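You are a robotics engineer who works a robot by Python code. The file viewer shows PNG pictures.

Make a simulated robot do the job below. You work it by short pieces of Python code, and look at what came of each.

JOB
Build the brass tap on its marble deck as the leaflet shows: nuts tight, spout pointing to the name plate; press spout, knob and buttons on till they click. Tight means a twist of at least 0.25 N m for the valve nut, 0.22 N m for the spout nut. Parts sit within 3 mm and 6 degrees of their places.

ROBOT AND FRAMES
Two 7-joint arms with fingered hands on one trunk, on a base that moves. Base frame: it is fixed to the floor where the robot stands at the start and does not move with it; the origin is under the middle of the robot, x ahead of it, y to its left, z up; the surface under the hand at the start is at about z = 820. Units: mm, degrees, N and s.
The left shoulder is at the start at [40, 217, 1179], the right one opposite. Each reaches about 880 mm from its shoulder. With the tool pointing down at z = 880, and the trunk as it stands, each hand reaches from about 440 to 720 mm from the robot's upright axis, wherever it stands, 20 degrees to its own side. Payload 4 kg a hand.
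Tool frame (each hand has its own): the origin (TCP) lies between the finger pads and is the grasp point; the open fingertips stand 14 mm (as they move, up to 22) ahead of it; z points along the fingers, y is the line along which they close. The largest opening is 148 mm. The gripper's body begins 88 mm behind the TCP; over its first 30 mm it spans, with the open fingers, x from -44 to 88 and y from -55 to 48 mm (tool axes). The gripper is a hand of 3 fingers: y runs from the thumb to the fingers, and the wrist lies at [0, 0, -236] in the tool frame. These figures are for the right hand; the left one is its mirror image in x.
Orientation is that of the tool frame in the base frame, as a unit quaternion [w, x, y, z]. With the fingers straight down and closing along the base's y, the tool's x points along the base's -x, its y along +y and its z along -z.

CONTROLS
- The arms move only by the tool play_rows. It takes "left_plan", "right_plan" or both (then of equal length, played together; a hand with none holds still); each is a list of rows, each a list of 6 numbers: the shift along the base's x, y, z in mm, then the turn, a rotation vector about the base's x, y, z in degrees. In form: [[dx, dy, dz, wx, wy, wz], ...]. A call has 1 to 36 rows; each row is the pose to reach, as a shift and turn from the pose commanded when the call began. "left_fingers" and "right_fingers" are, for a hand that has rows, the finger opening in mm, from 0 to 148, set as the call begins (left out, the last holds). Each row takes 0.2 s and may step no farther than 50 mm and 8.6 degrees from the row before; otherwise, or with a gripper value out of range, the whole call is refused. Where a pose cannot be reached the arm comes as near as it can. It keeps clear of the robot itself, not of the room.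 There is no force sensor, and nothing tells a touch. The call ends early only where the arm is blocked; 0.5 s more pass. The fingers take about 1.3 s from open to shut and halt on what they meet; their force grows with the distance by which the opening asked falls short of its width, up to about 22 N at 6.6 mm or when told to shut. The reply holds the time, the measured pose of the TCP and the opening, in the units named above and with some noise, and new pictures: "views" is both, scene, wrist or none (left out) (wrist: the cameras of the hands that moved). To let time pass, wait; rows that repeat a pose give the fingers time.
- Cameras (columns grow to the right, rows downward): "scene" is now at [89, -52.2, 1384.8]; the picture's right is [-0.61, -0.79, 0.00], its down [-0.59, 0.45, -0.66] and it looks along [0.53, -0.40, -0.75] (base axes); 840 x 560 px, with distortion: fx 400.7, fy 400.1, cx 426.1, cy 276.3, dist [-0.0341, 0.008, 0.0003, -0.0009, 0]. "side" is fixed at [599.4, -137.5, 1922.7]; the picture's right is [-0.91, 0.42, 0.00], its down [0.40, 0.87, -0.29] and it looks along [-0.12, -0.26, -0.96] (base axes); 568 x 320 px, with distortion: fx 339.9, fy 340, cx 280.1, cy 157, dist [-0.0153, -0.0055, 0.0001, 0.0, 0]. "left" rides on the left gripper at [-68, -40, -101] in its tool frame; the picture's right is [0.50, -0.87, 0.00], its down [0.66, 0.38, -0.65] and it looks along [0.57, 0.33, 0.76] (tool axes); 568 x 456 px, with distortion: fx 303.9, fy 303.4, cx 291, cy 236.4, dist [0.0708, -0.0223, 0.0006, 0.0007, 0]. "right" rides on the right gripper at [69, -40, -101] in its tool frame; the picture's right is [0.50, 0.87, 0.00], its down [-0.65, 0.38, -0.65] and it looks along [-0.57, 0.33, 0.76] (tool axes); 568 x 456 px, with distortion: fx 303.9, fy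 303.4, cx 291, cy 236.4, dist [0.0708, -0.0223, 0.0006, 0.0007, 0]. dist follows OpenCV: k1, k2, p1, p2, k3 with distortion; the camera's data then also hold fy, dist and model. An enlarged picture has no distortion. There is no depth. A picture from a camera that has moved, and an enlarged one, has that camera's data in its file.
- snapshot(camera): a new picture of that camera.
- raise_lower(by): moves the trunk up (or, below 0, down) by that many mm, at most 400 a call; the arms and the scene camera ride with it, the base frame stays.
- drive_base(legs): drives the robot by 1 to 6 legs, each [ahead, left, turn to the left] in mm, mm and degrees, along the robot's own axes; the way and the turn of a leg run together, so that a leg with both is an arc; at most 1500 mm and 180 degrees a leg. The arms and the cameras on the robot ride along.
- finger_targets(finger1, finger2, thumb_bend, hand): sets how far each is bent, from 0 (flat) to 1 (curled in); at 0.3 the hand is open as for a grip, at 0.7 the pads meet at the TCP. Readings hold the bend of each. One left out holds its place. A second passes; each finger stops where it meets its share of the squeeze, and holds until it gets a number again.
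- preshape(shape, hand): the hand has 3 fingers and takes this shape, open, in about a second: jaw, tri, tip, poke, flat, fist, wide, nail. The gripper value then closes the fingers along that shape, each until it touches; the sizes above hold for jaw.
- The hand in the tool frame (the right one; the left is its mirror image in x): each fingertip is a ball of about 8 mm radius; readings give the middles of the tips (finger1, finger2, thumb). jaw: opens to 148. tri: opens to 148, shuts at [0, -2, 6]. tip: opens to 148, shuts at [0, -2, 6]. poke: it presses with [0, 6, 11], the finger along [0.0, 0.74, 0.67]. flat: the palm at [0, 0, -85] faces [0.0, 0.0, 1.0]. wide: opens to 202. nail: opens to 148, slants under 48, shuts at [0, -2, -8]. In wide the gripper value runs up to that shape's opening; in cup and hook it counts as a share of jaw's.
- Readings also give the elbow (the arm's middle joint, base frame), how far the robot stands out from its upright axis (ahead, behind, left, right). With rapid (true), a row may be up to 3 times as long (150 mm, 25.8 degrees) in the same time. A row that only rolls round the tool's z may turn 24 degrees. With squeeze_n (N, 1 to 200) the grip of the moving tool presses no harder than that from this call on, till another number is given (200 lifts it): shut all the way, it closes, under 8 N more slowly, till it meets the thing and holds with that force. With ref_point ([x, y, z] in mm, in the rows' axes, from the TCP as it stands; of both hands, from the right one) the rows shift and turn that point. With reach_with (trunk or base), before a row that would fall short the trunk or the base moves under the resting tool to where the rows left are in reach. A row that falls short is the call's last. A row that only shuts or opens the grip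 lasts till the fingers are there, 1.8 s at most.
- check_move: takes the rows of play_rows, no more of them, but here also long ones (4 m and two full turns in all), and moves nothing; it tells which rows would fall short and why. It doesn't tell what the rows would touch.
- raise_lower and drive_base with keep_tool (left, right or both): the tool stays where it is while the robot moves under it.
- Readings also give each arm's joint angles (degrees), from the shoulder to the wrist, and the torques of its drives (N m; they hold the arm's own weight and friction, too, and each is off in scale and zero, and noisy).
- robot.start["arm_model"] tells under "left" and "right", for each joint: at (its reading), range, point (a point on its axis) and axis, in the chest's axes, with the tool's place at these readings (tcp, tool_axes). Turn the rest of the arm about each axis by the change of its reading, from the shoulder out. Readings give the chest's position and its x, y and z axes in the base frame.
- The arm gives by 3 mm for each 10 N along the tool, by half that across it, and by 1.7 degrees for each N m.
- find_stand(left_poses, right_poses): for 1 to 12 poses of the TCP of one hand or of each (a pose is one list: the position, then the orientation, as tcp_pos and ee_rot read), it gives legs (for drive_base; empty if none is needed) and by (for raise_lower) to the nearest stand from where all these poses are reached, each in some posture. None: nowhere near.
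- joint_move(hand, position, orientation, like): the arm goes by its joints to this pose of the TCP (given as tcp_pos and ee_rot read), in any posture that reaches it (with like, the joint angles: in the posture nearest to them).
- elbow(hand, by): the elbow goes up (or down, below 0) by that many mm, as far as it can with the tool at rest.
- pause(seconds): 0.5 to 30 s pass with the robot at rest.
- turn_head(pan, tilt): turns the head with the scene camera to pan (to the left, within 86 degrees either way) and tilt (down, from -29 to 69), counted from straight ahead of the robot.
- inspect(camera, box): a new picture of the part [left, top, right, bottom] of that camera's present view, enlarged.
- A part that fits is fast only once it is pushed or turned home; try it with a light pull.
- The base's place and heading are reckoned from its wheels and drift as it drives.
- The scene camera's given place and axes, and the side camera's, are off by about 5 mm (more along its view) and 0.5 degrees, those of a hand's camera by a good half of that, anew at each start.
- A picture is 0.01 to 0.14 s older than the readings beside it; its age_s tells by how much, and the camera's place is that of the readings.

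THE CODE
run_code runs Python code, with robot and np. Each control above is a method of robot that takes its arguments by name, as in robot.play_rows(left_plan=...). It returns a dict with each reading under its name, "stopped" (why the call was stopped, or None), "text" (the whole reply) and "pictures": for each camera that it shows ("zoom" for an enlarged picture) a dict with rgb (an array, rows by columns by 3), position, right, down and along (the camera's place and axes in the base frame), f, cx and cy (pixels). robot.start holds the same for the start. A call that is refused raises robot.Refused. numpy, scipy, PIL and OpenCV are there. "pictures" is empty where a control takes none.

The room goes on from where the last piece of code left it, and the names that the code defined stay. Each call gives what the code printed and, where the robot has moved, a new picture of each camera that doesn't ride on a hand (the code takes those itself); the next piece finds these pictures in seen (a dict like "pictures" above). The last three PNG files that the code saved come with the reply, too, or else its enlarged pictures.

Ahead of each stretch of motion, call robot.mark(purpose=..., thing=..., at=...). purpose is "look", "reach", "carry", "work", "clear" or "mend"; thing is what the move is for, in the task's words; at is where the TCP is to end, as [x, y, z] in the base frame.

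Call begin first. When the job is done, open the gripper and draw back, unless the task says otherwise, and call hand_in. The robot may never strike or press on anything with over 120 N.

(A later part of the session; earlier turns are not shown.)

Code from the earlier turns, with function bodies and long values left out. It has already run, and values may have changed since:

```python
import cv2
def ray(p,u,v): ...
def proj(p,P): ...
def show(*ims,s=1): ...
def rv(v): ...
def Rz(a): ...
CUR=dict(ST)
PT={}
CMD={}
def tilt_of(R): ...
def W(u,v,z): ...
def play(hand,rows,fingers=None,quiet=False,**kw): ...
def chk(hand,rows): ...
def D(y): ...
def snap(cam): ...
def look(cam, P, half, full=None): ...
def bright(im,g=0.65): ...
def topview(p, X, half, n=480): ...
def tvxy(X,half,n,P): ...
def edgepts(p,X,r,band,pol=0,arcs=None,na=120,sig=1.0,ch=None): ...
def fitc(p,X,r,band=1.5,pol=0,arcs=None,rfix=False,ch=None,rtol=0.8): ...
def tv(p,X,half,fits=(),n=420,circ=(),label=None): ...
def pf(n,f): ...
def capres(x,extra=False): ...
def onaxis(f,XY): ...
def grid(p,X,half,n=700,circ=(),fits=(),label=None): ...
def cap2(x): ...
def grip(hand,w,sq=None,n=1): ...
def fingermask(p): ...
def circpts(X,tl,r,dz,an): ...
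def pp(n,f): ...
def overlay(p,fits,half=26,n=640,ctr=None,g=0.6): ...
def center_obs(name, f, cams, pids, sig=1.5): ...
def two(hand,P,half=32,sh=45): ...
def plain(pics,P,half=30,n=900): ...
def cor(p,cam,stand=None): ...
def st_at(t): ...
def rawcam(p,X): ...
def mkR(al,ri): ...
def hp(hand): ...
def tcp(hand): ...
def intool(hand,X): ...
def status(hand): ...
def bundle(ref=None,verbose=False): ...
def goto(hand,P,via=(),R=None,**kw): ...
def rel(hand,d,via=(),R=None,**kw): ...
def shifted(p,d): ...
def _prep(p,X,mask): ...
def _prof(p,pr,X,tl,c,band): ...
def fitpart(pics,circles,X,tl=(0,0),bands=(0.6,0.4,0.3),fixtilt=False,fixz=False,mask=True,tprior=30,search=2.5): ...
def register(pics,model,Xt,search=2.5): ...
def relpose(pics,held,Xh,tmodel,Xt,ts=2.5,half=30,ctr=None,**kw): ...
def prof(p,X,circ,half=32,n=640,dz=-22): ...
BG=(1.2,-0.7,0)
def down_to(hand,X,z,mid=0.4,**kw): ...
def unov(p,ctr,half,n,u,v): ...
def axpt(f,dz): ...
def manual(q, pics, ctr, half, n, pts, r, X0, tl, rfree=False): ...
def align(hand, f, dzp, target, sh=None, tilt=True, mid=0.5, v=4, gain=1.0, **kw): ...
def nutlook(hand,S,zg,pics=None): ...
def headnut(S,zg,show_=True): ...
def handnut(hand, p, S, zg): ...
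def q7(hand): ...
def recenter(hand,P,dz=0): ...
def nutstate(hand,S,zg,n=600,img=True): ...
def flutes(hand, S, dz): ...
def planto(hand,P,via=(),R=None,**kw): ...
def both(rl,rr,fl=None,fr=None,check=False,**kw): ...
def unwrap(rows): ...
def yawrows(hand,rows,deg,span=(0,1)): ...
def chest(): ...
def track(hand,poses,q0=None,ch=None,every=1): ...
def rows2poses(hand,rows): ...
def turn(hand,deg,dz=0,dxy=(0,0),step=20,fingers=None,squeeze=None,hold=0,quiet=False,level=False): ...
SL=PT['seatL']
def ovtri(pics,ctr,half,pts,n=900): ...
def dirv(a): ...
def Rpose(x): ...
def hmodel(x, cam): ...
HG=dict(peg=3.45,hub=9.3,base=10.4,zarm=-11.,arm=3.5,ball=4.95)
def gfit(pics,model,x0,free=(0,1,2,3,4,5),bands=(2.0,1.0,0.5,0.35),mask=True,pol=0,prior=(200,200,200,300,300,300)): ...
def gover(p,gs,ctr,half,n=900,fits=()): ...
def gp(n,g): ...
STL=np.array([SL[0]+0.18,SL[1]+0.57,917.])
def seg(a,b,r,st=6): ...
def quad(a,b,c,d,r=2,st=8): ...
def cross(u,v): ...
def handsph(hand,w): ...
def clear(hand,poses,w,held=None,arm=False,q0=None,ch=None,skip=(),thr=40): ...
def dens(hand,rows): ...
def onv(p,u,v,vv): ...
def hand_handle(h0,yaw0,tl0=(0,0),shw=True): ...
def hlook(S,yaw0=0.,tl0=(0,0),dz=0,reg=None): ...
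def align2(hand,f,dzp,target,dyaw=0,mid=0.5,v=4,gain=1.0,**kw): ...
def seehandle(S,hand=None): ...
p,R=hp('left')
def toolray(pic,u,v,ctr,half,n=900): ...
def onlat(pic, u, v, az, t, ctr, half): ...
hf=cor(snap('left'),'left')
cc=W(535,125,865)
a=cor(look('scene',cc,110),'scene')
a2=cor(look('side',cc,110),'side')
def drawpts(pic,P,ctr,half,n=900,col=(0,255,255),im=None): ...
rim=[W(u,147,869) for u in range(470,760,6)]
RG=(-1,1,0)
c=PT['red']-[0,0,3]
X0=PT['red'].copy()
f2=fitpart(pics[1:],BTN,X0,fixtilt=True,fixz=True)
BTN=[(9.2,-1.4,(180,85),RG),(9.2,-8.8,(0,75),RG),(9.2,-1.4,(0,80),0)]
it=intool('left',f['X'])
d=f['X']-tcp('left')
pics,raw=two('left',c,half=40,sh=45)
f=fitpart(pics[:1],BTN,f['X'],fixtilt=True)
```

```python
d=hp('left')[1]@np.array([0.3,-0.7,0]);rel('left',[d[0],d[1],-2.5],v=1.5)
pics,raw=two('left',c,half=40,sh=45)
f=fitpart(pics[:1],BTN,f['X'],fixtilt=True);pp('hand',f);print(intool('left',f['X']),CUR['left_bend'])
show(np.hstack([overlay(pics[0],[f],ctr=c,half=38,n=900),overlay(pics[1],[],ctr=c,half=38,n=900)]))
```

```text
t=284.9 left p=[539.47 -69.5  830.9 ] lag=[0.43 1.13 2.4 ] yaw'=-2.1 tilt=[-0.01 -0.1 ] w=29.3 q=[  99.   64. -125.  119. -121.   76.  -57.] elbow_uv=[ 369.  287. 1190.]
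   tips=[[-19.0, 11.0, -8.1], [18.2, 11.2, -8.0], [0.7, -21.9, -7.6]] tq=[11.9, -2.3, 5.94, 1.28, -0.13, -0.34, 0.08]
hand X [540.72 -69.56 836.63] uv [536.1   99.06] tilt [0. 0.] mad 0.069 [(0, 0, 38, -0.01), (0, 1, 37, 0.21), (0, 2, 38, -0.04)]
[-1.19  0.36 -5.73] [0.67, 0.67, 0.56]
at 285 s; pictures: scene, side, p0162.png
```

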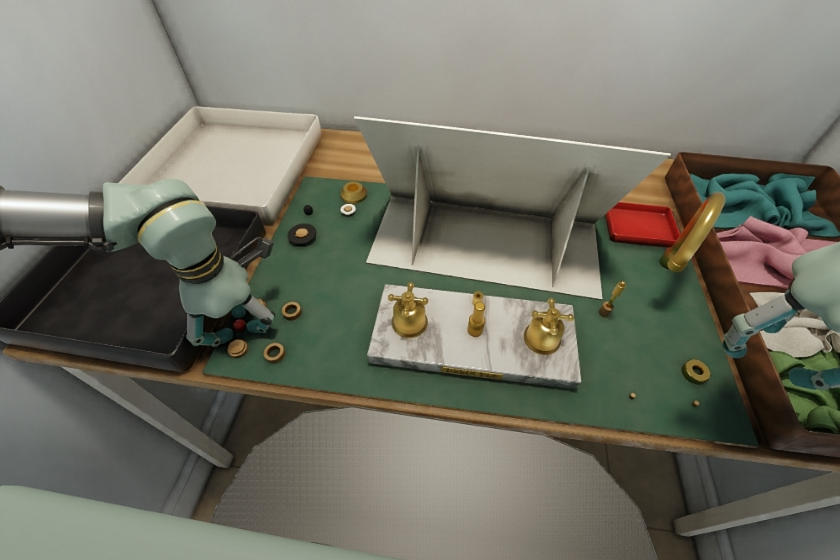

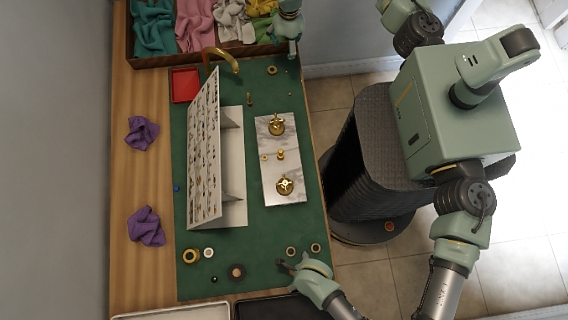

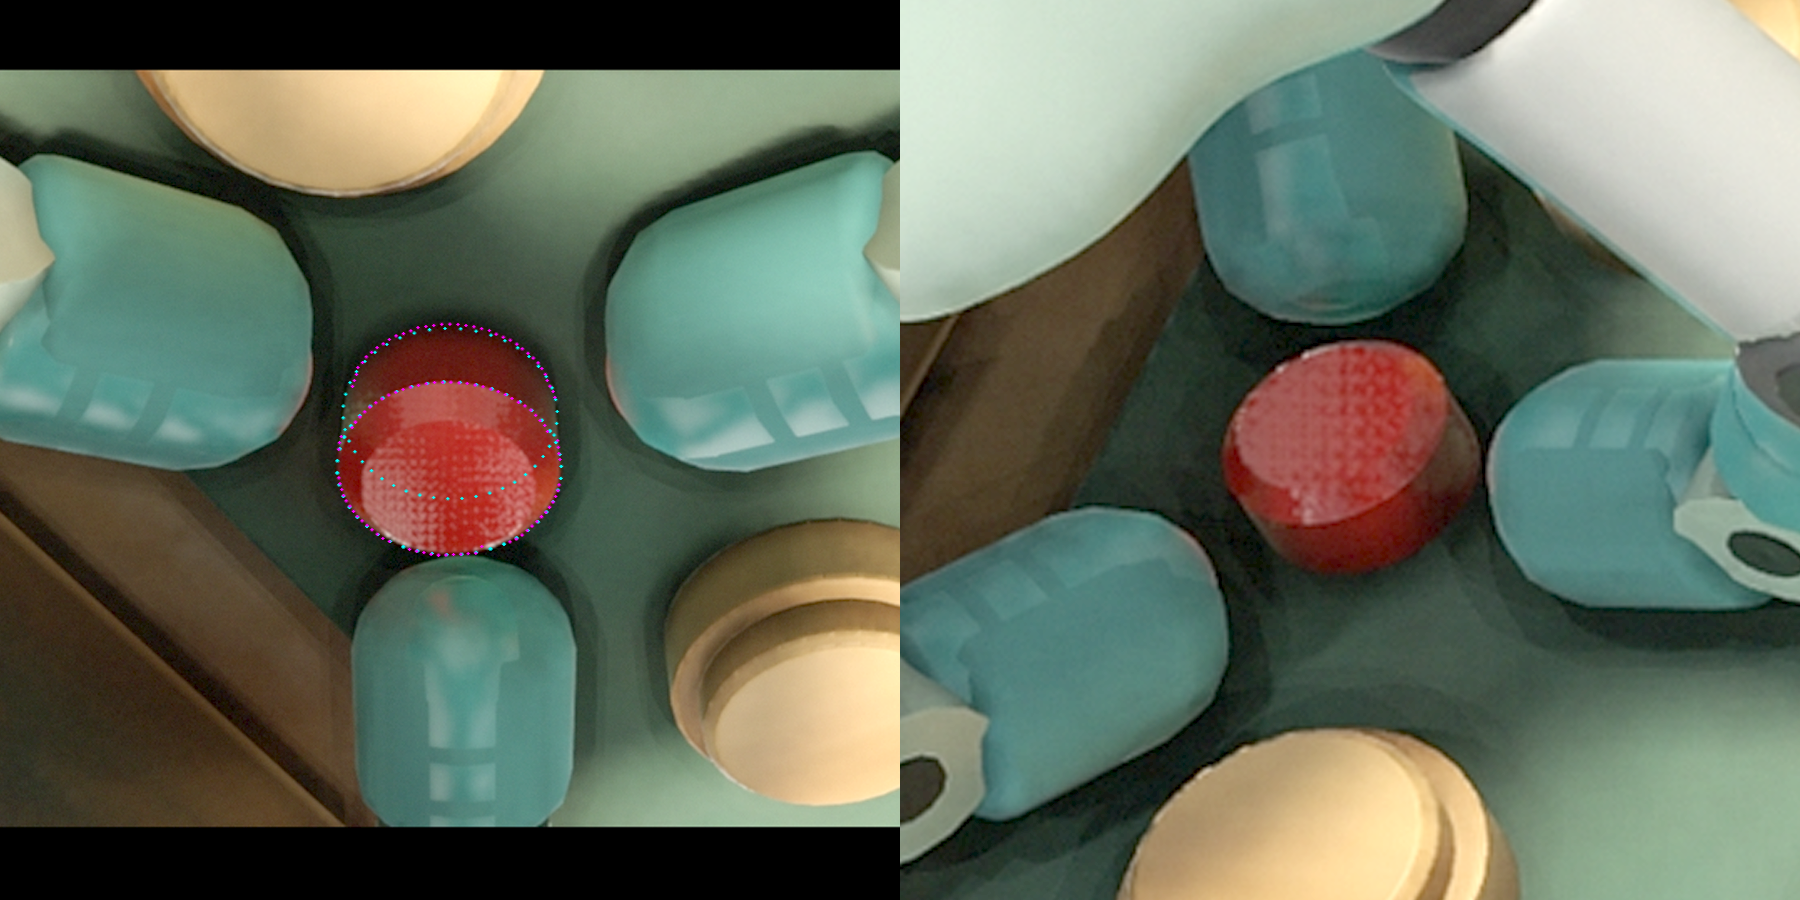

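```python
d=hp('left')[1]@np.array([-0.8,0.5,0]);rel('left',[d[0],d[1],-2.0],v=1.5)
play('left',np.zeros((4,6)),fingers=0,squeeze_n=5)
pics,raw=two('left',c,half=40,sh=45)
f=fitpart(pics[:1],BTN,f['X']);pp('hand',f);print(intool('left',f['X']),CUR['left_bend'])
show(np.hstack([overlay(pics[0],[f],ctr=c,half=30,n=900),overlay(pics[1],[],ctr=c,half=30,n=900)]))
```

```text
t=285.5 left p=[539.83 -69.77 828.61] lag=[-0.2   1.14  1.8 ] yaw'=-2.3 tilt=[ 0.01 -0.08] w=29.4 q=[  99.   64. -125.  118. -121.   76.  -58.] elbow_uv=[ 367.  286. 1190.]
   tips=[[-19.0, 11.0, -8.1], [18.2, 11.2, -8.0], [0.7, -21.9, -7.6]] tq=[11.24, -2.7, 5.5, 0.93, -0.08, -0.42, 0.12]
t=286.9 left p=[540.09 -70.44 828.67] lag=[-0.3   1.14  2.3 ] yaw'=-2.2 tilt=[ 0.06 -0.17] w=15.6 q=[  99.   64. -125.  118. -121.   76.  -58.] elbow_uv=[ 367.  286. 1190.]
   tips=[[-12.5, 7.4, -9.2], [13.3, 7.3, -8.8], [-0.4, -16.4, -9.2]] tq=[12.41, -1.45, 5.22, 1.08, -0.01, -0.21, 0.06]
hand X [541.48 -73.17 837.4 ] uv [537.92  95.86] tilt [-0.64  1.92] mad 0.038 [(0, 0, 34, 0.0), (0, 1, 17, 0.04), (0, 2, 16, -0.0)]
[-2.26 -2.1  -8.72] [0.72, 0.72, 0.59]
at 287 s; pictures: scene, side, p0163.png
```

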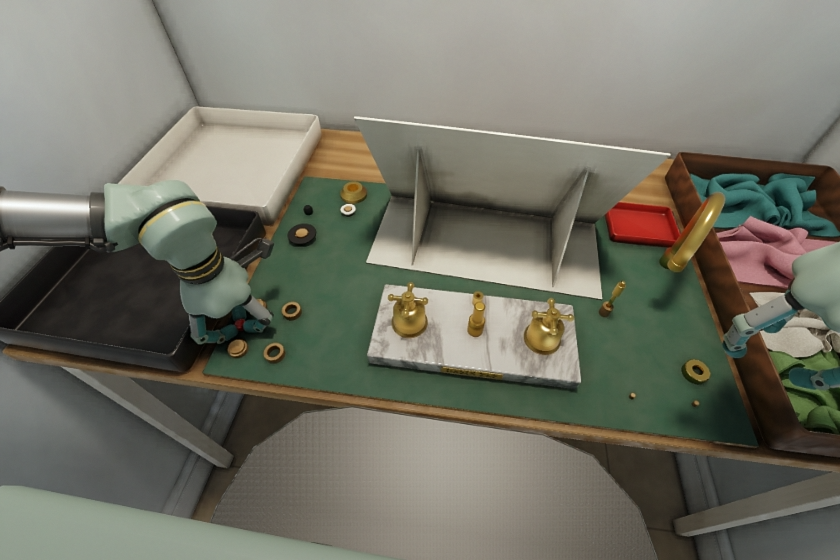

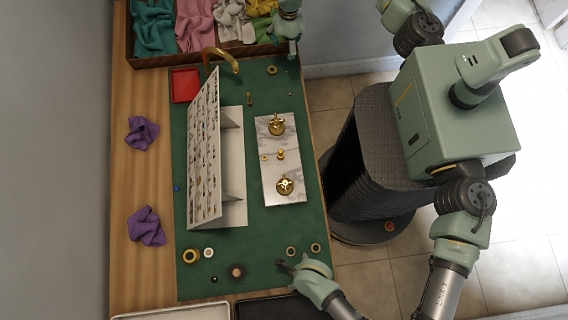

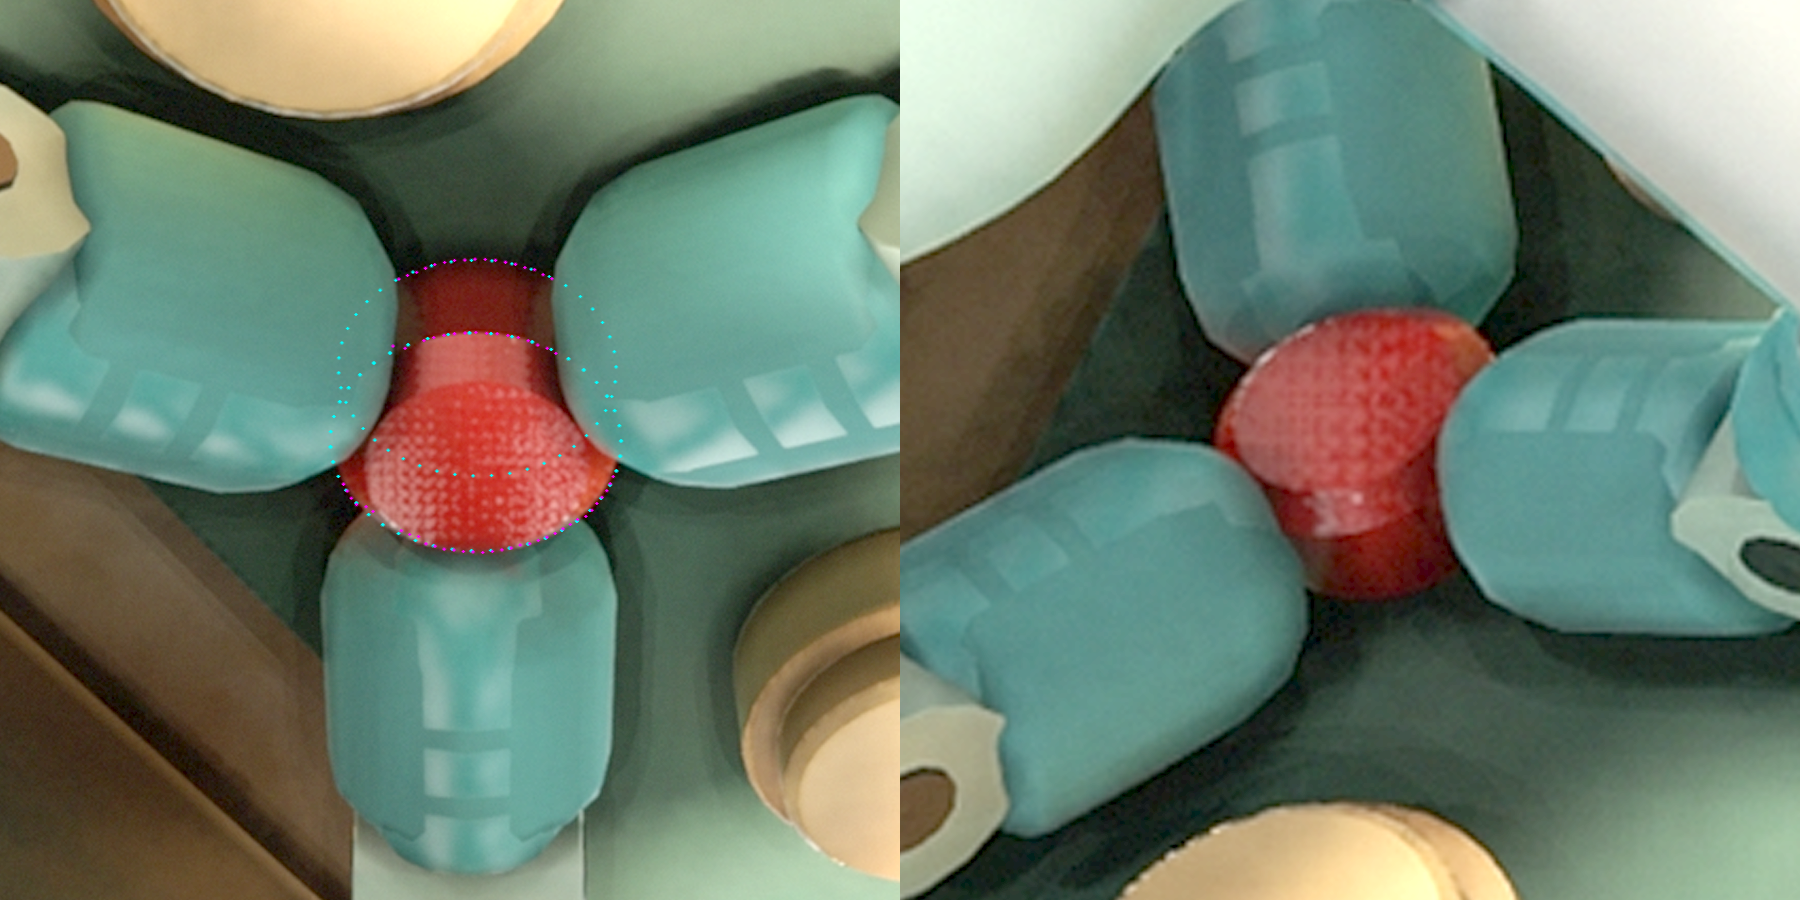

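```python
robot.mark(purpose='carry',thing='red button',at=[float(SL[0]),float(SL[1]),925.])
it0=intool('left',f['X'])
play('left',[[0,0,z,0,0,0] for z in (4,11,19,27,35,43,48)])
def btnlook(it0,half=30,mdl=None):
    p,R=hp('left');X0=p+R@it0;c=X0-[0,0,3]
    pics,raw=two('left',c,half=40,sh=45)
    f=fitpart(pics[:1],mdl or BTN,X0);pp('hand',f);print(intool('left',f['X']))
    f2=fitpart(pics[1:],mdl or BTN,f['X'],fixz=True);pp('scene',f2)
    show(np.hstack([overlay(pics[0],[f],ctr=c,half=half,n=900),overlay(pics[1],[f2],ctr=c,half=half,n=900)]));return f
f=btnlook(it0)
```

```text
t=288.7 left p=[539.27 -68.9  876.27] lag=[0.9  0.94 1.2 ] yaw'=-2.3 tilt=[ 0.06 -0.07] w=15.1 q=[ 106.   66. -123.  121. -118.   83.  -62.] elbow_uv=[ 355.  294. 1209.]
   tips=[[-11.4, 7.2, -8.7], [13.3, 7.3, -8.8], [0.1, -15.6, -7.6]] tq=[12.6, -3.1, 6.21, 0.21, 0.03, -0.16, 0.04]
hand X [540.51 -71.52 884.56] uv [536.5   97.14] tilt [-2.37  0.52] mad 0.056 [(0, 0, 38, -0.02), (0, 1, 18, 0.05), (0, 2, 15, -0.03)]
[-2.07 -2.04 -8.28]
scene X [538.97 -71.72 884.56] uv [535.09  96.48] tilt [ 2.12 -5.71] mad 0.073 [(0, 0, 28, -0.01), (0, 1, 16, 0.01), (0, 2, 12, -0.01)]
at 289 s; pictures: scene, side, p0164.png
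```

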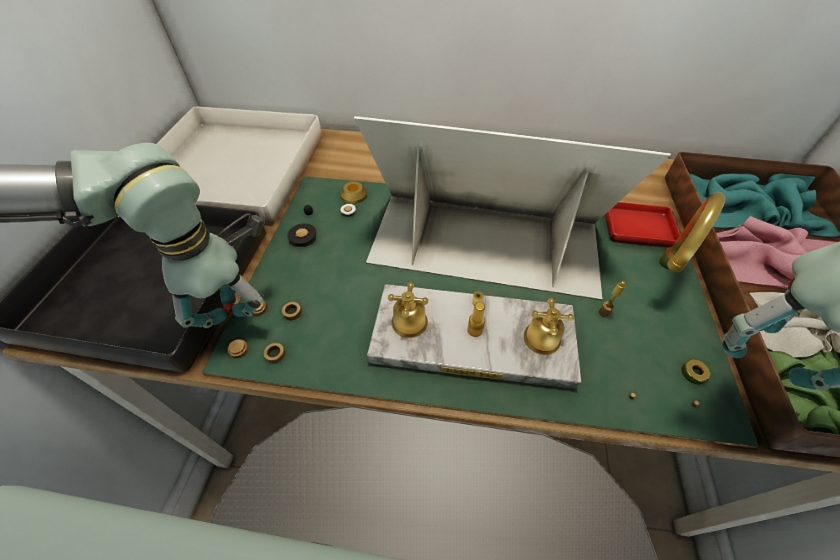

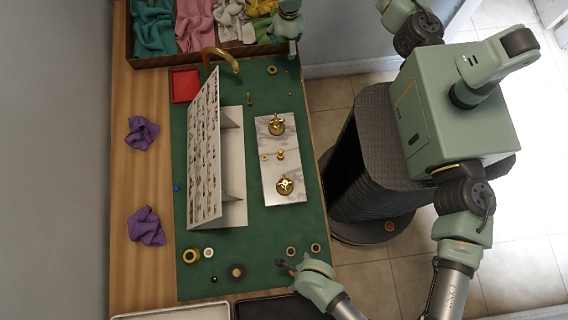

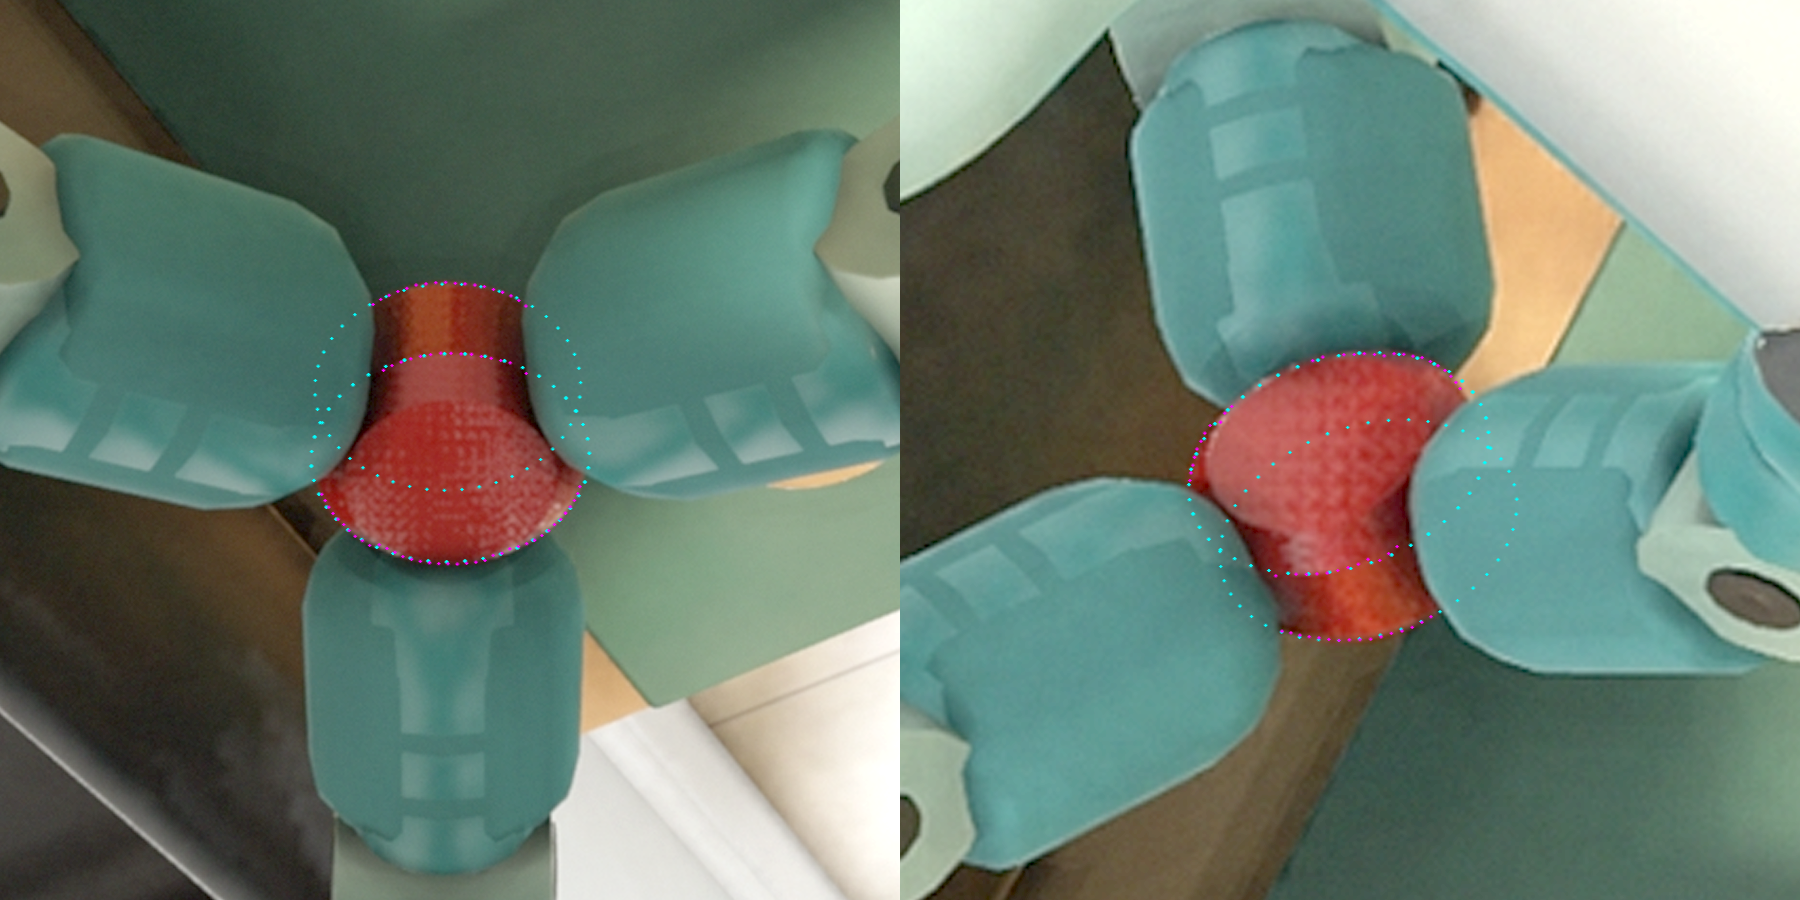

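```python
bin_=np.array([-0.6,-1.1,-6.8]);Rn=D(-15)
T=np.array([STL[0],STL[1],0])-Rn@bin_;T[2]=937;pl=tcp('left')
rows=planto('left',T,via=[[pl[0],pl[1],905],(pl+T)/2*[1,1,0]+[0,0,952],T+[0,0,12]+0.15*(pl-T)*[1,1,0]],R=Rn,v=26,blend=30,rspan=(0.15,0.9))
r=chk('left',rows);play('left',rows)
c=np.array([STL[0],STL[1],928.])
pics,raw=two('left',c,half=48,sh=45)
show(np.hstack([gover(p_,[],c,38) for p_ in pics]))
```

```text
14 every row is in reach
left fingertips at the last pose, as now bent (base frame): [[499.0, -339.0, 946.0], [478.0, -325.0, 946.0], [477.0, -352.0, 945.0]]
t=292.7 left p=[ 485.5  -336.51  937.16] lag=[0.32 0.68 0.54] yaw'=-14.7 tilt=[ 0.01 -0.19] w=15.7 q=[ 103.   24. -108.  114. -110.   88.  -43.] elbow_uv=[ 519.   95. 1252.]
   tips=[[-12.1, 7.8, -9.3], [13.3, 7.3, -8.8], [-0.6, -15.1, -10.4]] tq=[17.59, 0.14, 6.1, 0.06, -0.11, -0.32, 0.01]
at 293 s; pictures: scene, side, p0165.png
```

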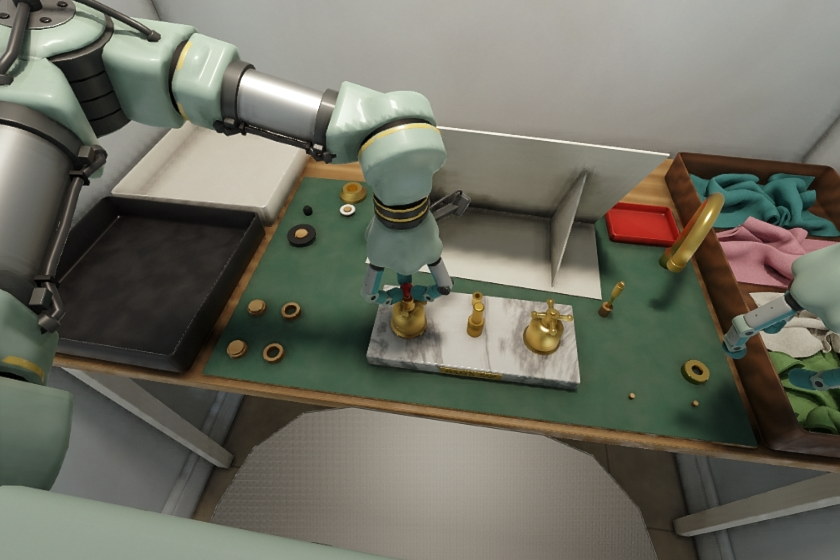

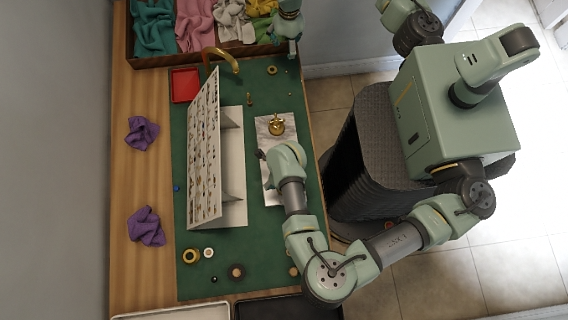

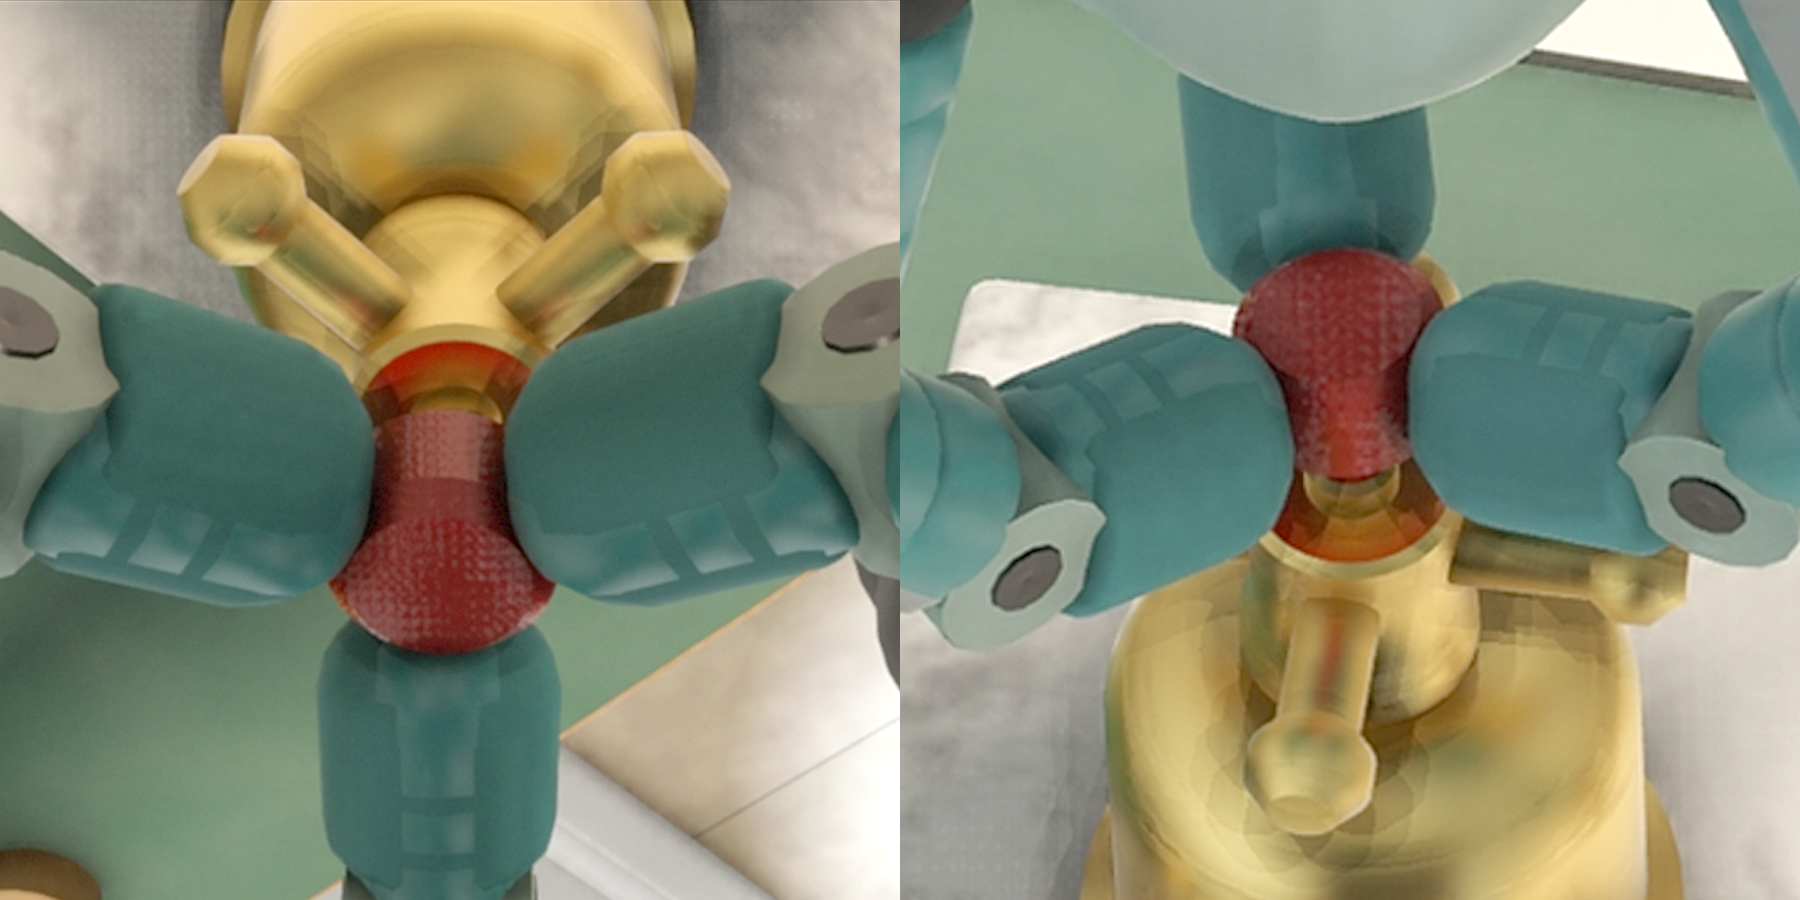

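```python
def hnear(x,cam):
    P,N,K=hmodel(x,cam);R=Rpose(x);c=R.T@(cam-x[:3]);az=np.arctan2(c[1],c[0])
    loc=(P-x[:3])@R;cd=np.array([np.cos(az),np.sin(az)])
    keep=(K==2)|((K>=3)&(loc[:,:2]@cd>-0.35*np.linalg.norm(loc[:,:2],axis=1)))
    an=az+np.radians(np.arange(-50,50,3));n=np.c_[np.cos(an),np.sin(an),0*an]
    P2=(HG['hubin']*n+[0,0,-4.0])@R.T+x[:3]
    return np.r_[P[keep],P2],np.r_[N[keep],n@R.T],np.r_[K[keep],np.full(len(an),5)]
HG['hubin']=8.5
def hreg(pics,Xp,yaw=0.7):
    out=[];gs=[]
    for i,p in enumerate(pics):
        g=gfit([p],hnear,np.r_[Xp,0,0,yaw],free=(0,1),bands=(3,2,1));g=gfit([p],hnear,g['x'],free=(0,1,5),bands=(0.8,0.5,0.35));print(' reg',g['X']-Xp,'yaw %.1f mad %.2f'%(g['yaw'],g['mad']),g['bias'])
        q=shifted(p,Xp-g['X']);g['x']=np.r_[Xp,g['x'][3:]];g['X']=np.array(Xp);g['pics']=[q];out.append(q);gs.append(g)
    return out,gs
PEGL=np.array([STL[0],STL[1],926.5])
q,gs=hreg(pics,PEGL);sh=q[0]['position']-pics[0]['position']
p,R=hp('left')
for r_ in (9.2,9.4,9.6):
    M=[(r_,-1.4,(180,85),RG),(r_,-8.9,(0,40),0),(r_,-1.4,(0,40),0)]
    f=fitpart(q,M,p+R@bin_+sh);pp(r_,f);print(axpt(f,-9)-PEGL,intool('left',f['X']-sh))
show(np.hstack([gover(p_,[g_],c,25,fits=[f]) for p_,g_ in zip(q,gs)]))
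```

```text
reg [-0.88  0.76  0.  ] yaw 0.7 mad 0.05 [(0, 2, 20, 0.21), (0, 3, 31, 0.04), (0, 4, 12, 0.25), (0, 5, 34, -0.04)]
 reg [ 0.72 -0.22  0.  ] yaw -0.1 mad 0.06 [(0, 2, 15, -0.0), (0, 3, 24, 0.17), (0, 4, 9, 0.23), (0, 5, 34, -0.03)]
9.2 X [ 486.38 -337.82  943.52] uv [ 566.36 -172.97] tilt [0.86 3.24] mad 0.109 [(0, 0, 38, 0.0), (0, 1, 8, 0.31), (0, 2, 15, -0.02), (1, 0, 25, -0.11), (1, 1, 15, 0.0), (1, 2, 7, 0.62)]
[0.82 0.21 8.04] [-0.31 -0.49 -6.36]
9.4 X [ 486.04 -338.45  943.15] uv [ 566.23 -173.67] tilt [-1.96 -2.74] mad 0.081 [(0, 0, 37, -0.01), (0, 1, 16, -0.02), (0, 2, 12, -0.12), (1, 0, 23, -0.08), (1, 1, 6, -0.03), (1, 2, 9, 0.0)]
[0.92 0.53 7.66] [-0.36 -1.2  -5.98]
9.6 X [ 485.63 -338.09  942.94] uv [ 565.74 -173.45] tilt [-4.15  0.4 ] mad 0.119 [(0, 0, 34, -0.01), (0, 1, 15, 0.02), (0, 2, 8, -0.02), (1, 0, 23, -0.06), (1, 1, 6, -0.13), (1, 2, 9, 0.01)]
[0.85 0.39 7.46] [ 0.17 -1.12 -5.78]
at 293 s; pictures: p0166.png
```

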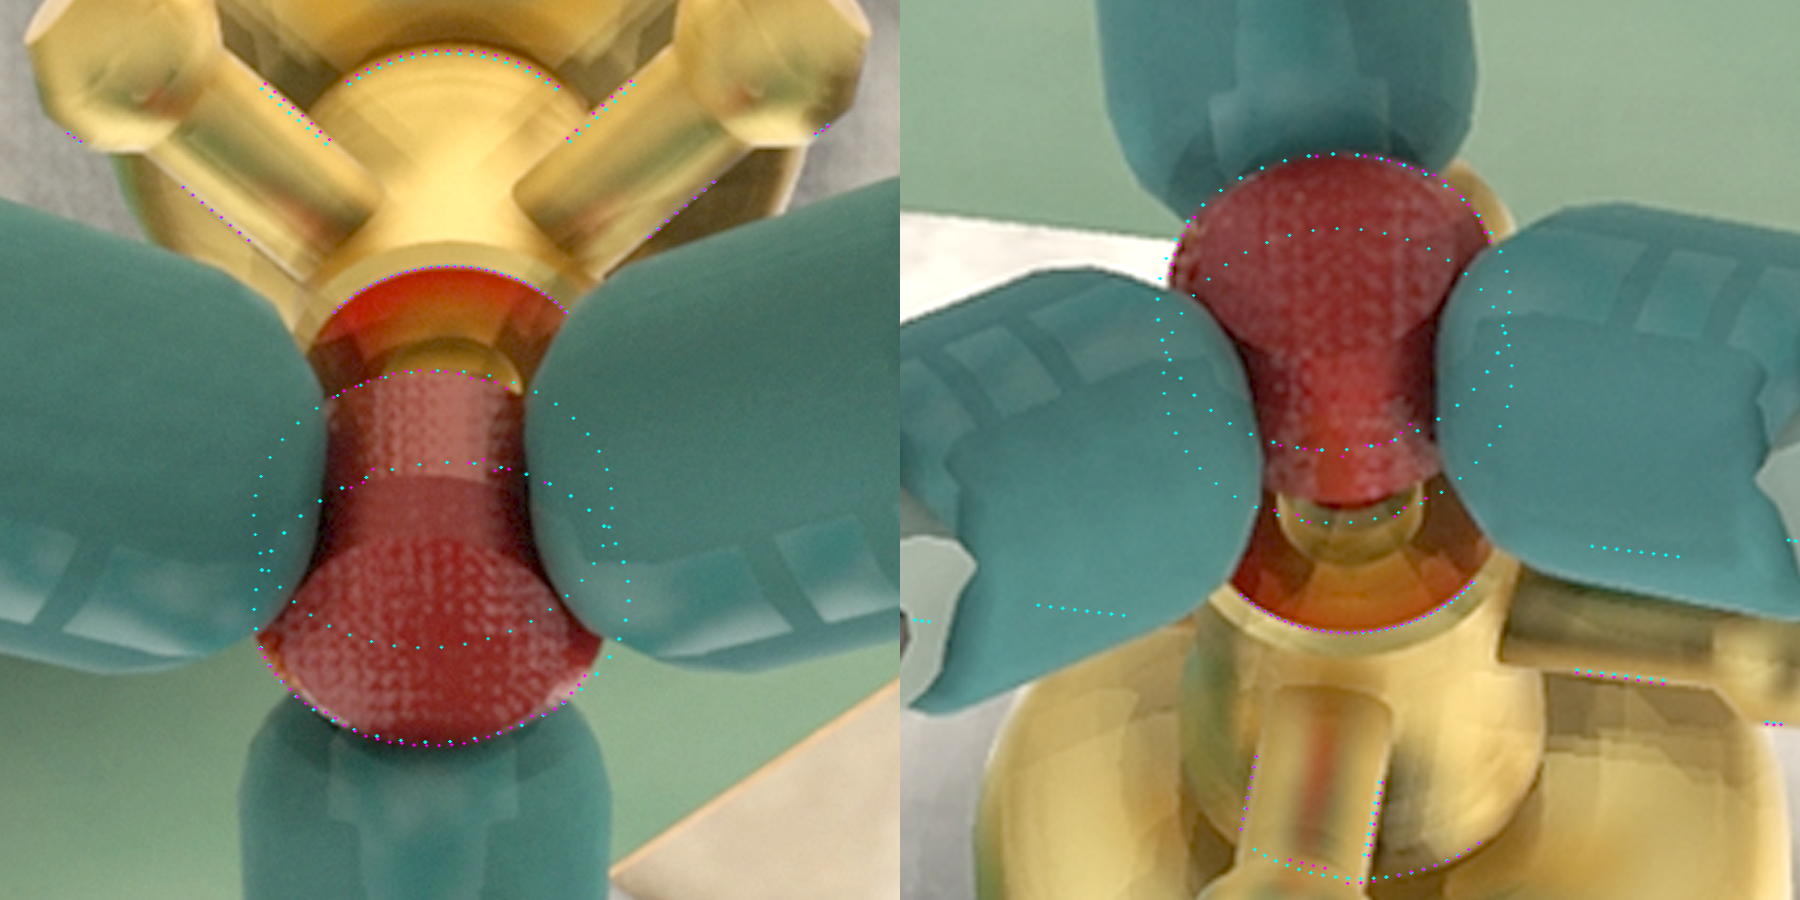

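```python
rel('left',[-1.0,-0.25,-6.5],via=[[-1.0,-0.25,-3]],v=2.5,blend=1)
def bmodel(x,cam):
    R=rv(np.radians([-x[4],x[3],0.]));c=R.T@(cam-x[:3]);az=np.arctan2(c[1],c[0]);P=[];N=[];K=[]
    for k,(r,dz,a0,a1) in enumerate([(BG['r'],-BG['ch'],100,260),(BG['r'],-BG['h'],-40,40)]):
        an=az+np.radians(np.arange(a0,a1,3));n=np.c_[np.cos(an),np.sin(an),0*an];P.append(r*n+[0,0,dz]);N.append(n);K+=[k]*len(an)
    return np.concatenate(P)@R.T+x[:3],np.concatenate(N)@R.T,np.array(K)
BG=dict(r=9.3,ch=1.4,h=9.0)
def blook(PEG,pol,yaw=0.7,free=(0,1,2)):
    p,R=hp('left');c=np.array([PEG[0],PEG[1],(p[2]+926)/2])
    pics,raw=two('left',c,half=48,sh=45)
    q,gs=hreg(pics,PEG,yaw);sh=q[0]['position']-pics[0]['position']
    f=gfit(q,bmodel,np.r_[p+R@bin_+sh,0,0,0],free=free,pol=pol,bands=(1.5,0.8,0.5));f['sh']=sh;gp('btn',f);print('bottom-peg',axpt(f,-9)-PEG,'intool',intool('left',f['X']-sh))
    show(np.hstack([gover(p_,[g_,f],c,25) for p_,g_ in zip(q,gs)]));return f
bin_=np.array([-0.35,-0.9,-6.2])
f=blook(PEGL,(-0.5,1.2,0))
```

```text
t=293.8 left p=[ 484.93 -336.4   932.26] lag=[-0.18  1.23  2.64] yaw'=-14.7 tilt=[ 0.06 -0.08] w=15.7 q=[ 103.   24. -108.  114. -110.   87.  -42.] elbow_uv=[ 521.   95. 1249.]
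   tips=[[-11.5, 7.5, -9.9], [13.3, 7.3, -8.8], [0.2, -14.8, -9.2]] tq=[16.93, 0.35, 5.84, -0.17, -0.15, -0.35, 0.12]
 reg [-0.5   0.46  0.  ] yaw 1.8 mad 0.17 [(0, 2, 20, 0.06), (0, 3, 31, 0.08), (0, 4, 12, 0.23), (0, 5, 34, -0.3)]
 reg [ 0.89 -0.25  0.  ] yaw 0.2 mad 0.08 [(0, 2, 16, 0.02), (0, 3, 24, 0.07), (0, 4, 13, 0.18), (0, 5, 28, 0.01)]
btn X [ 485.32 -337.57  937.59] uv [ 565.28 -173.05] tilt [0. 0.] yaw 0.00 mad 0.235 [(0, 0, 51, 0.01), (0, 1, 8, -0.05), (1, 0, 37, -0.08), (1, 1, 10, -0.32)]
bottom-peg [-0.11  0.98  2.09] intool [-0.3  -0.66 -5.33]
at 294 s; pictures: scene, side, p0167.png
```

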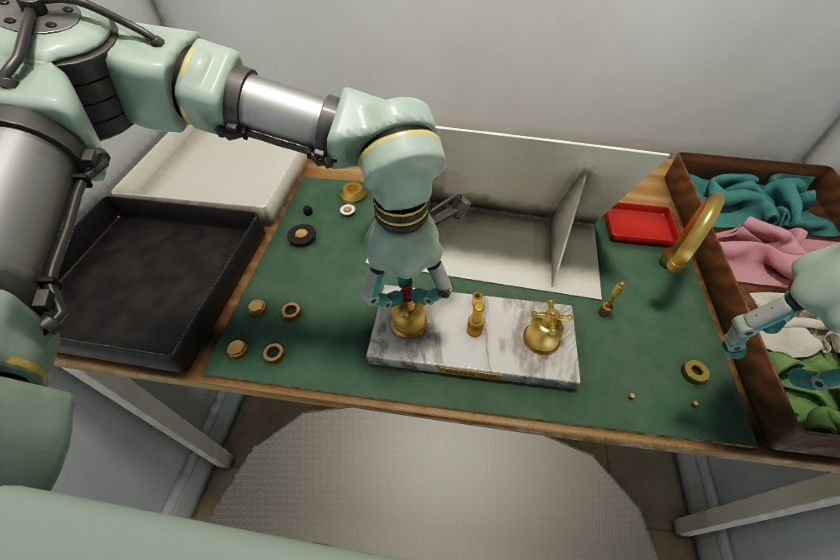

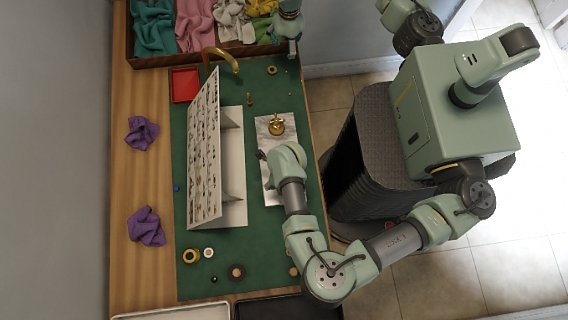

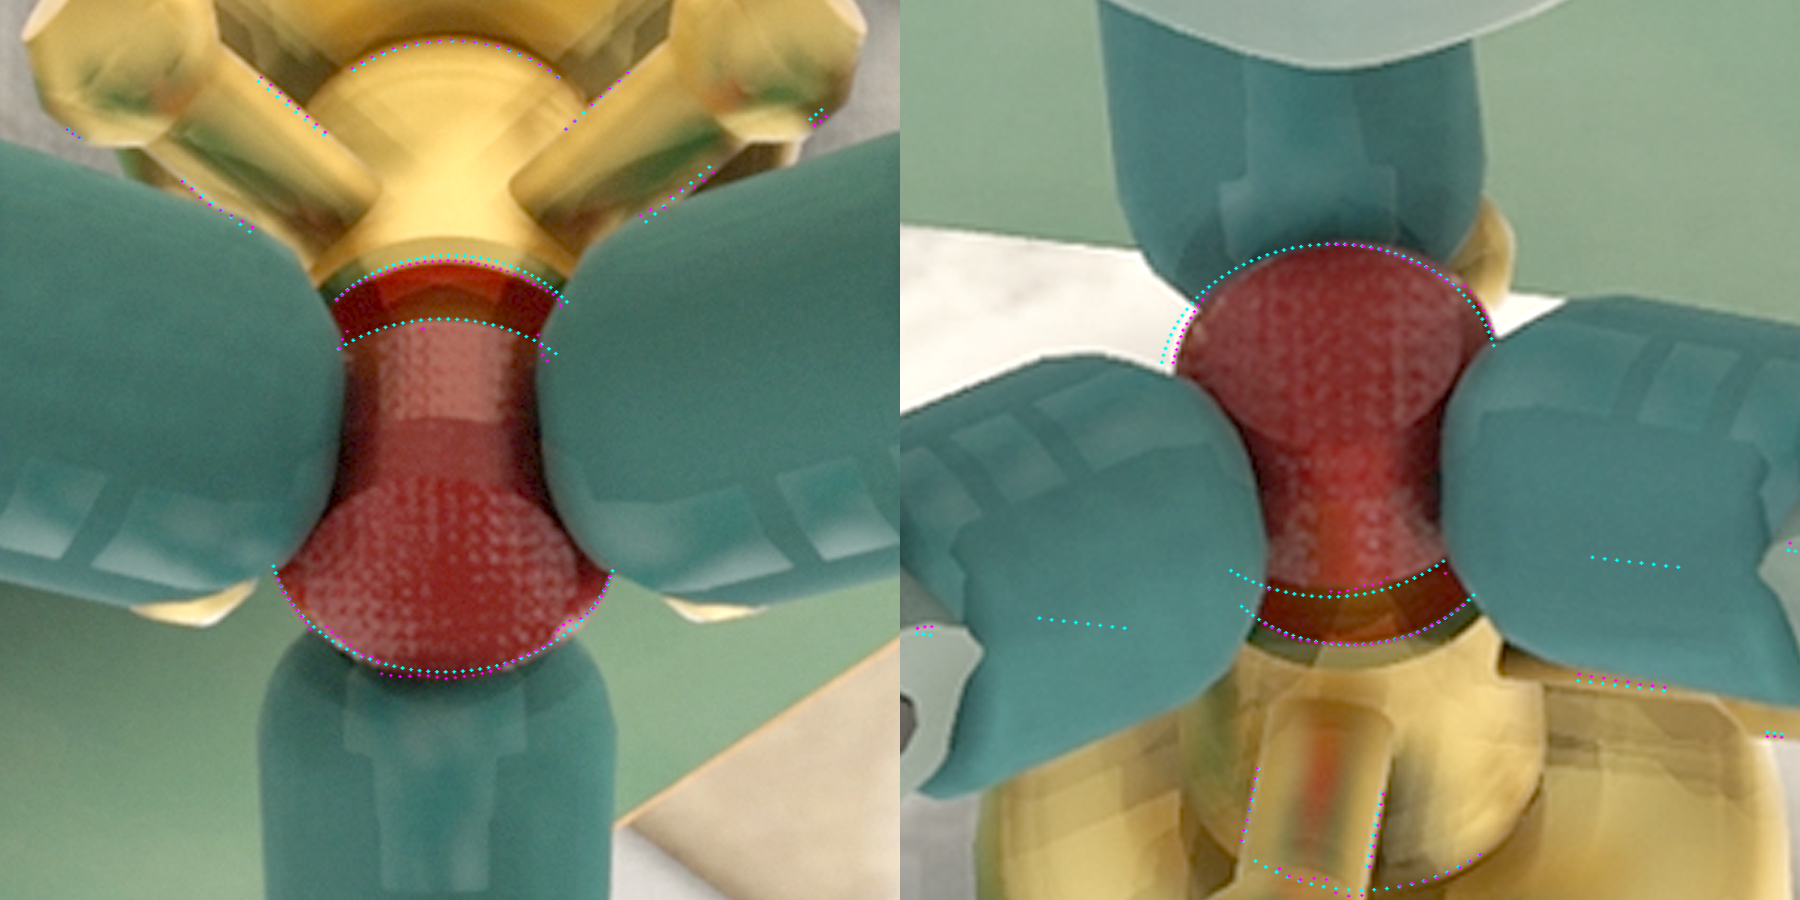

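```python
robot.mark(purpose='work',thing='red button',at=[float(PEGL[0]),float(PEGL[1]),924.])
rel('left',[0,-0.45,-7.0],via=[[0,-0.45,-0.8]],v=1.5,blend=0.3)
f=blook(PEGL,(-0.5,1.2,0))
```

```text
t=295.4 left p=[ 485.01 -336.78  925.51] lag=[1.42 1.18 2.14] yaw'=-14.7 tilt=[-0.02 -0.25] w=15.5 q=[ 102.   24. -109.  114. -111.   87.  -42.] elbow_uv=[ 521.   94. 1241.]
   tips=[[-11.5, 7.5, -9.9], [12.0, 6.9, -8.8], [0.2, -14.8, -9.2]] tq=[15.99, -0.68, 5.11, -0.52, -0.3, -0.45, 0.13]
 reg [-0.25  0.2   0.  ] yaw 0.2 mad 0.03 [(0, 2, 20, -0.01), (0, 3, 15, 0.03), (0, 4, 6, 0.22), (0, 5, 30, -0.03)]
 reg [-0.7  -0.15  0.  ] yaw -0.7 mad 0.07 [(0, 2, 14, -0.07), (0, 3, 16, 0.15), (0, 4, 6, 0.24), (0, 5, 24, 0.01)]
btn X [ 485.76 -338.68  932.87] uv [ 566.04 -173.97] tilt [0. 0.] yaw 0.00 mad 0.202 [(0, 0, 53, -0.06), (0, 1, 27, 0.66), (1, 0, 46, 0.04), (1, 1, 21, 0.3)]
bottom-peg [ 0.34 -0.13 -2.63] intool [-1.35 -1.19 -7.36]
at 295 s; pictures: scene, side, p0168.png
```

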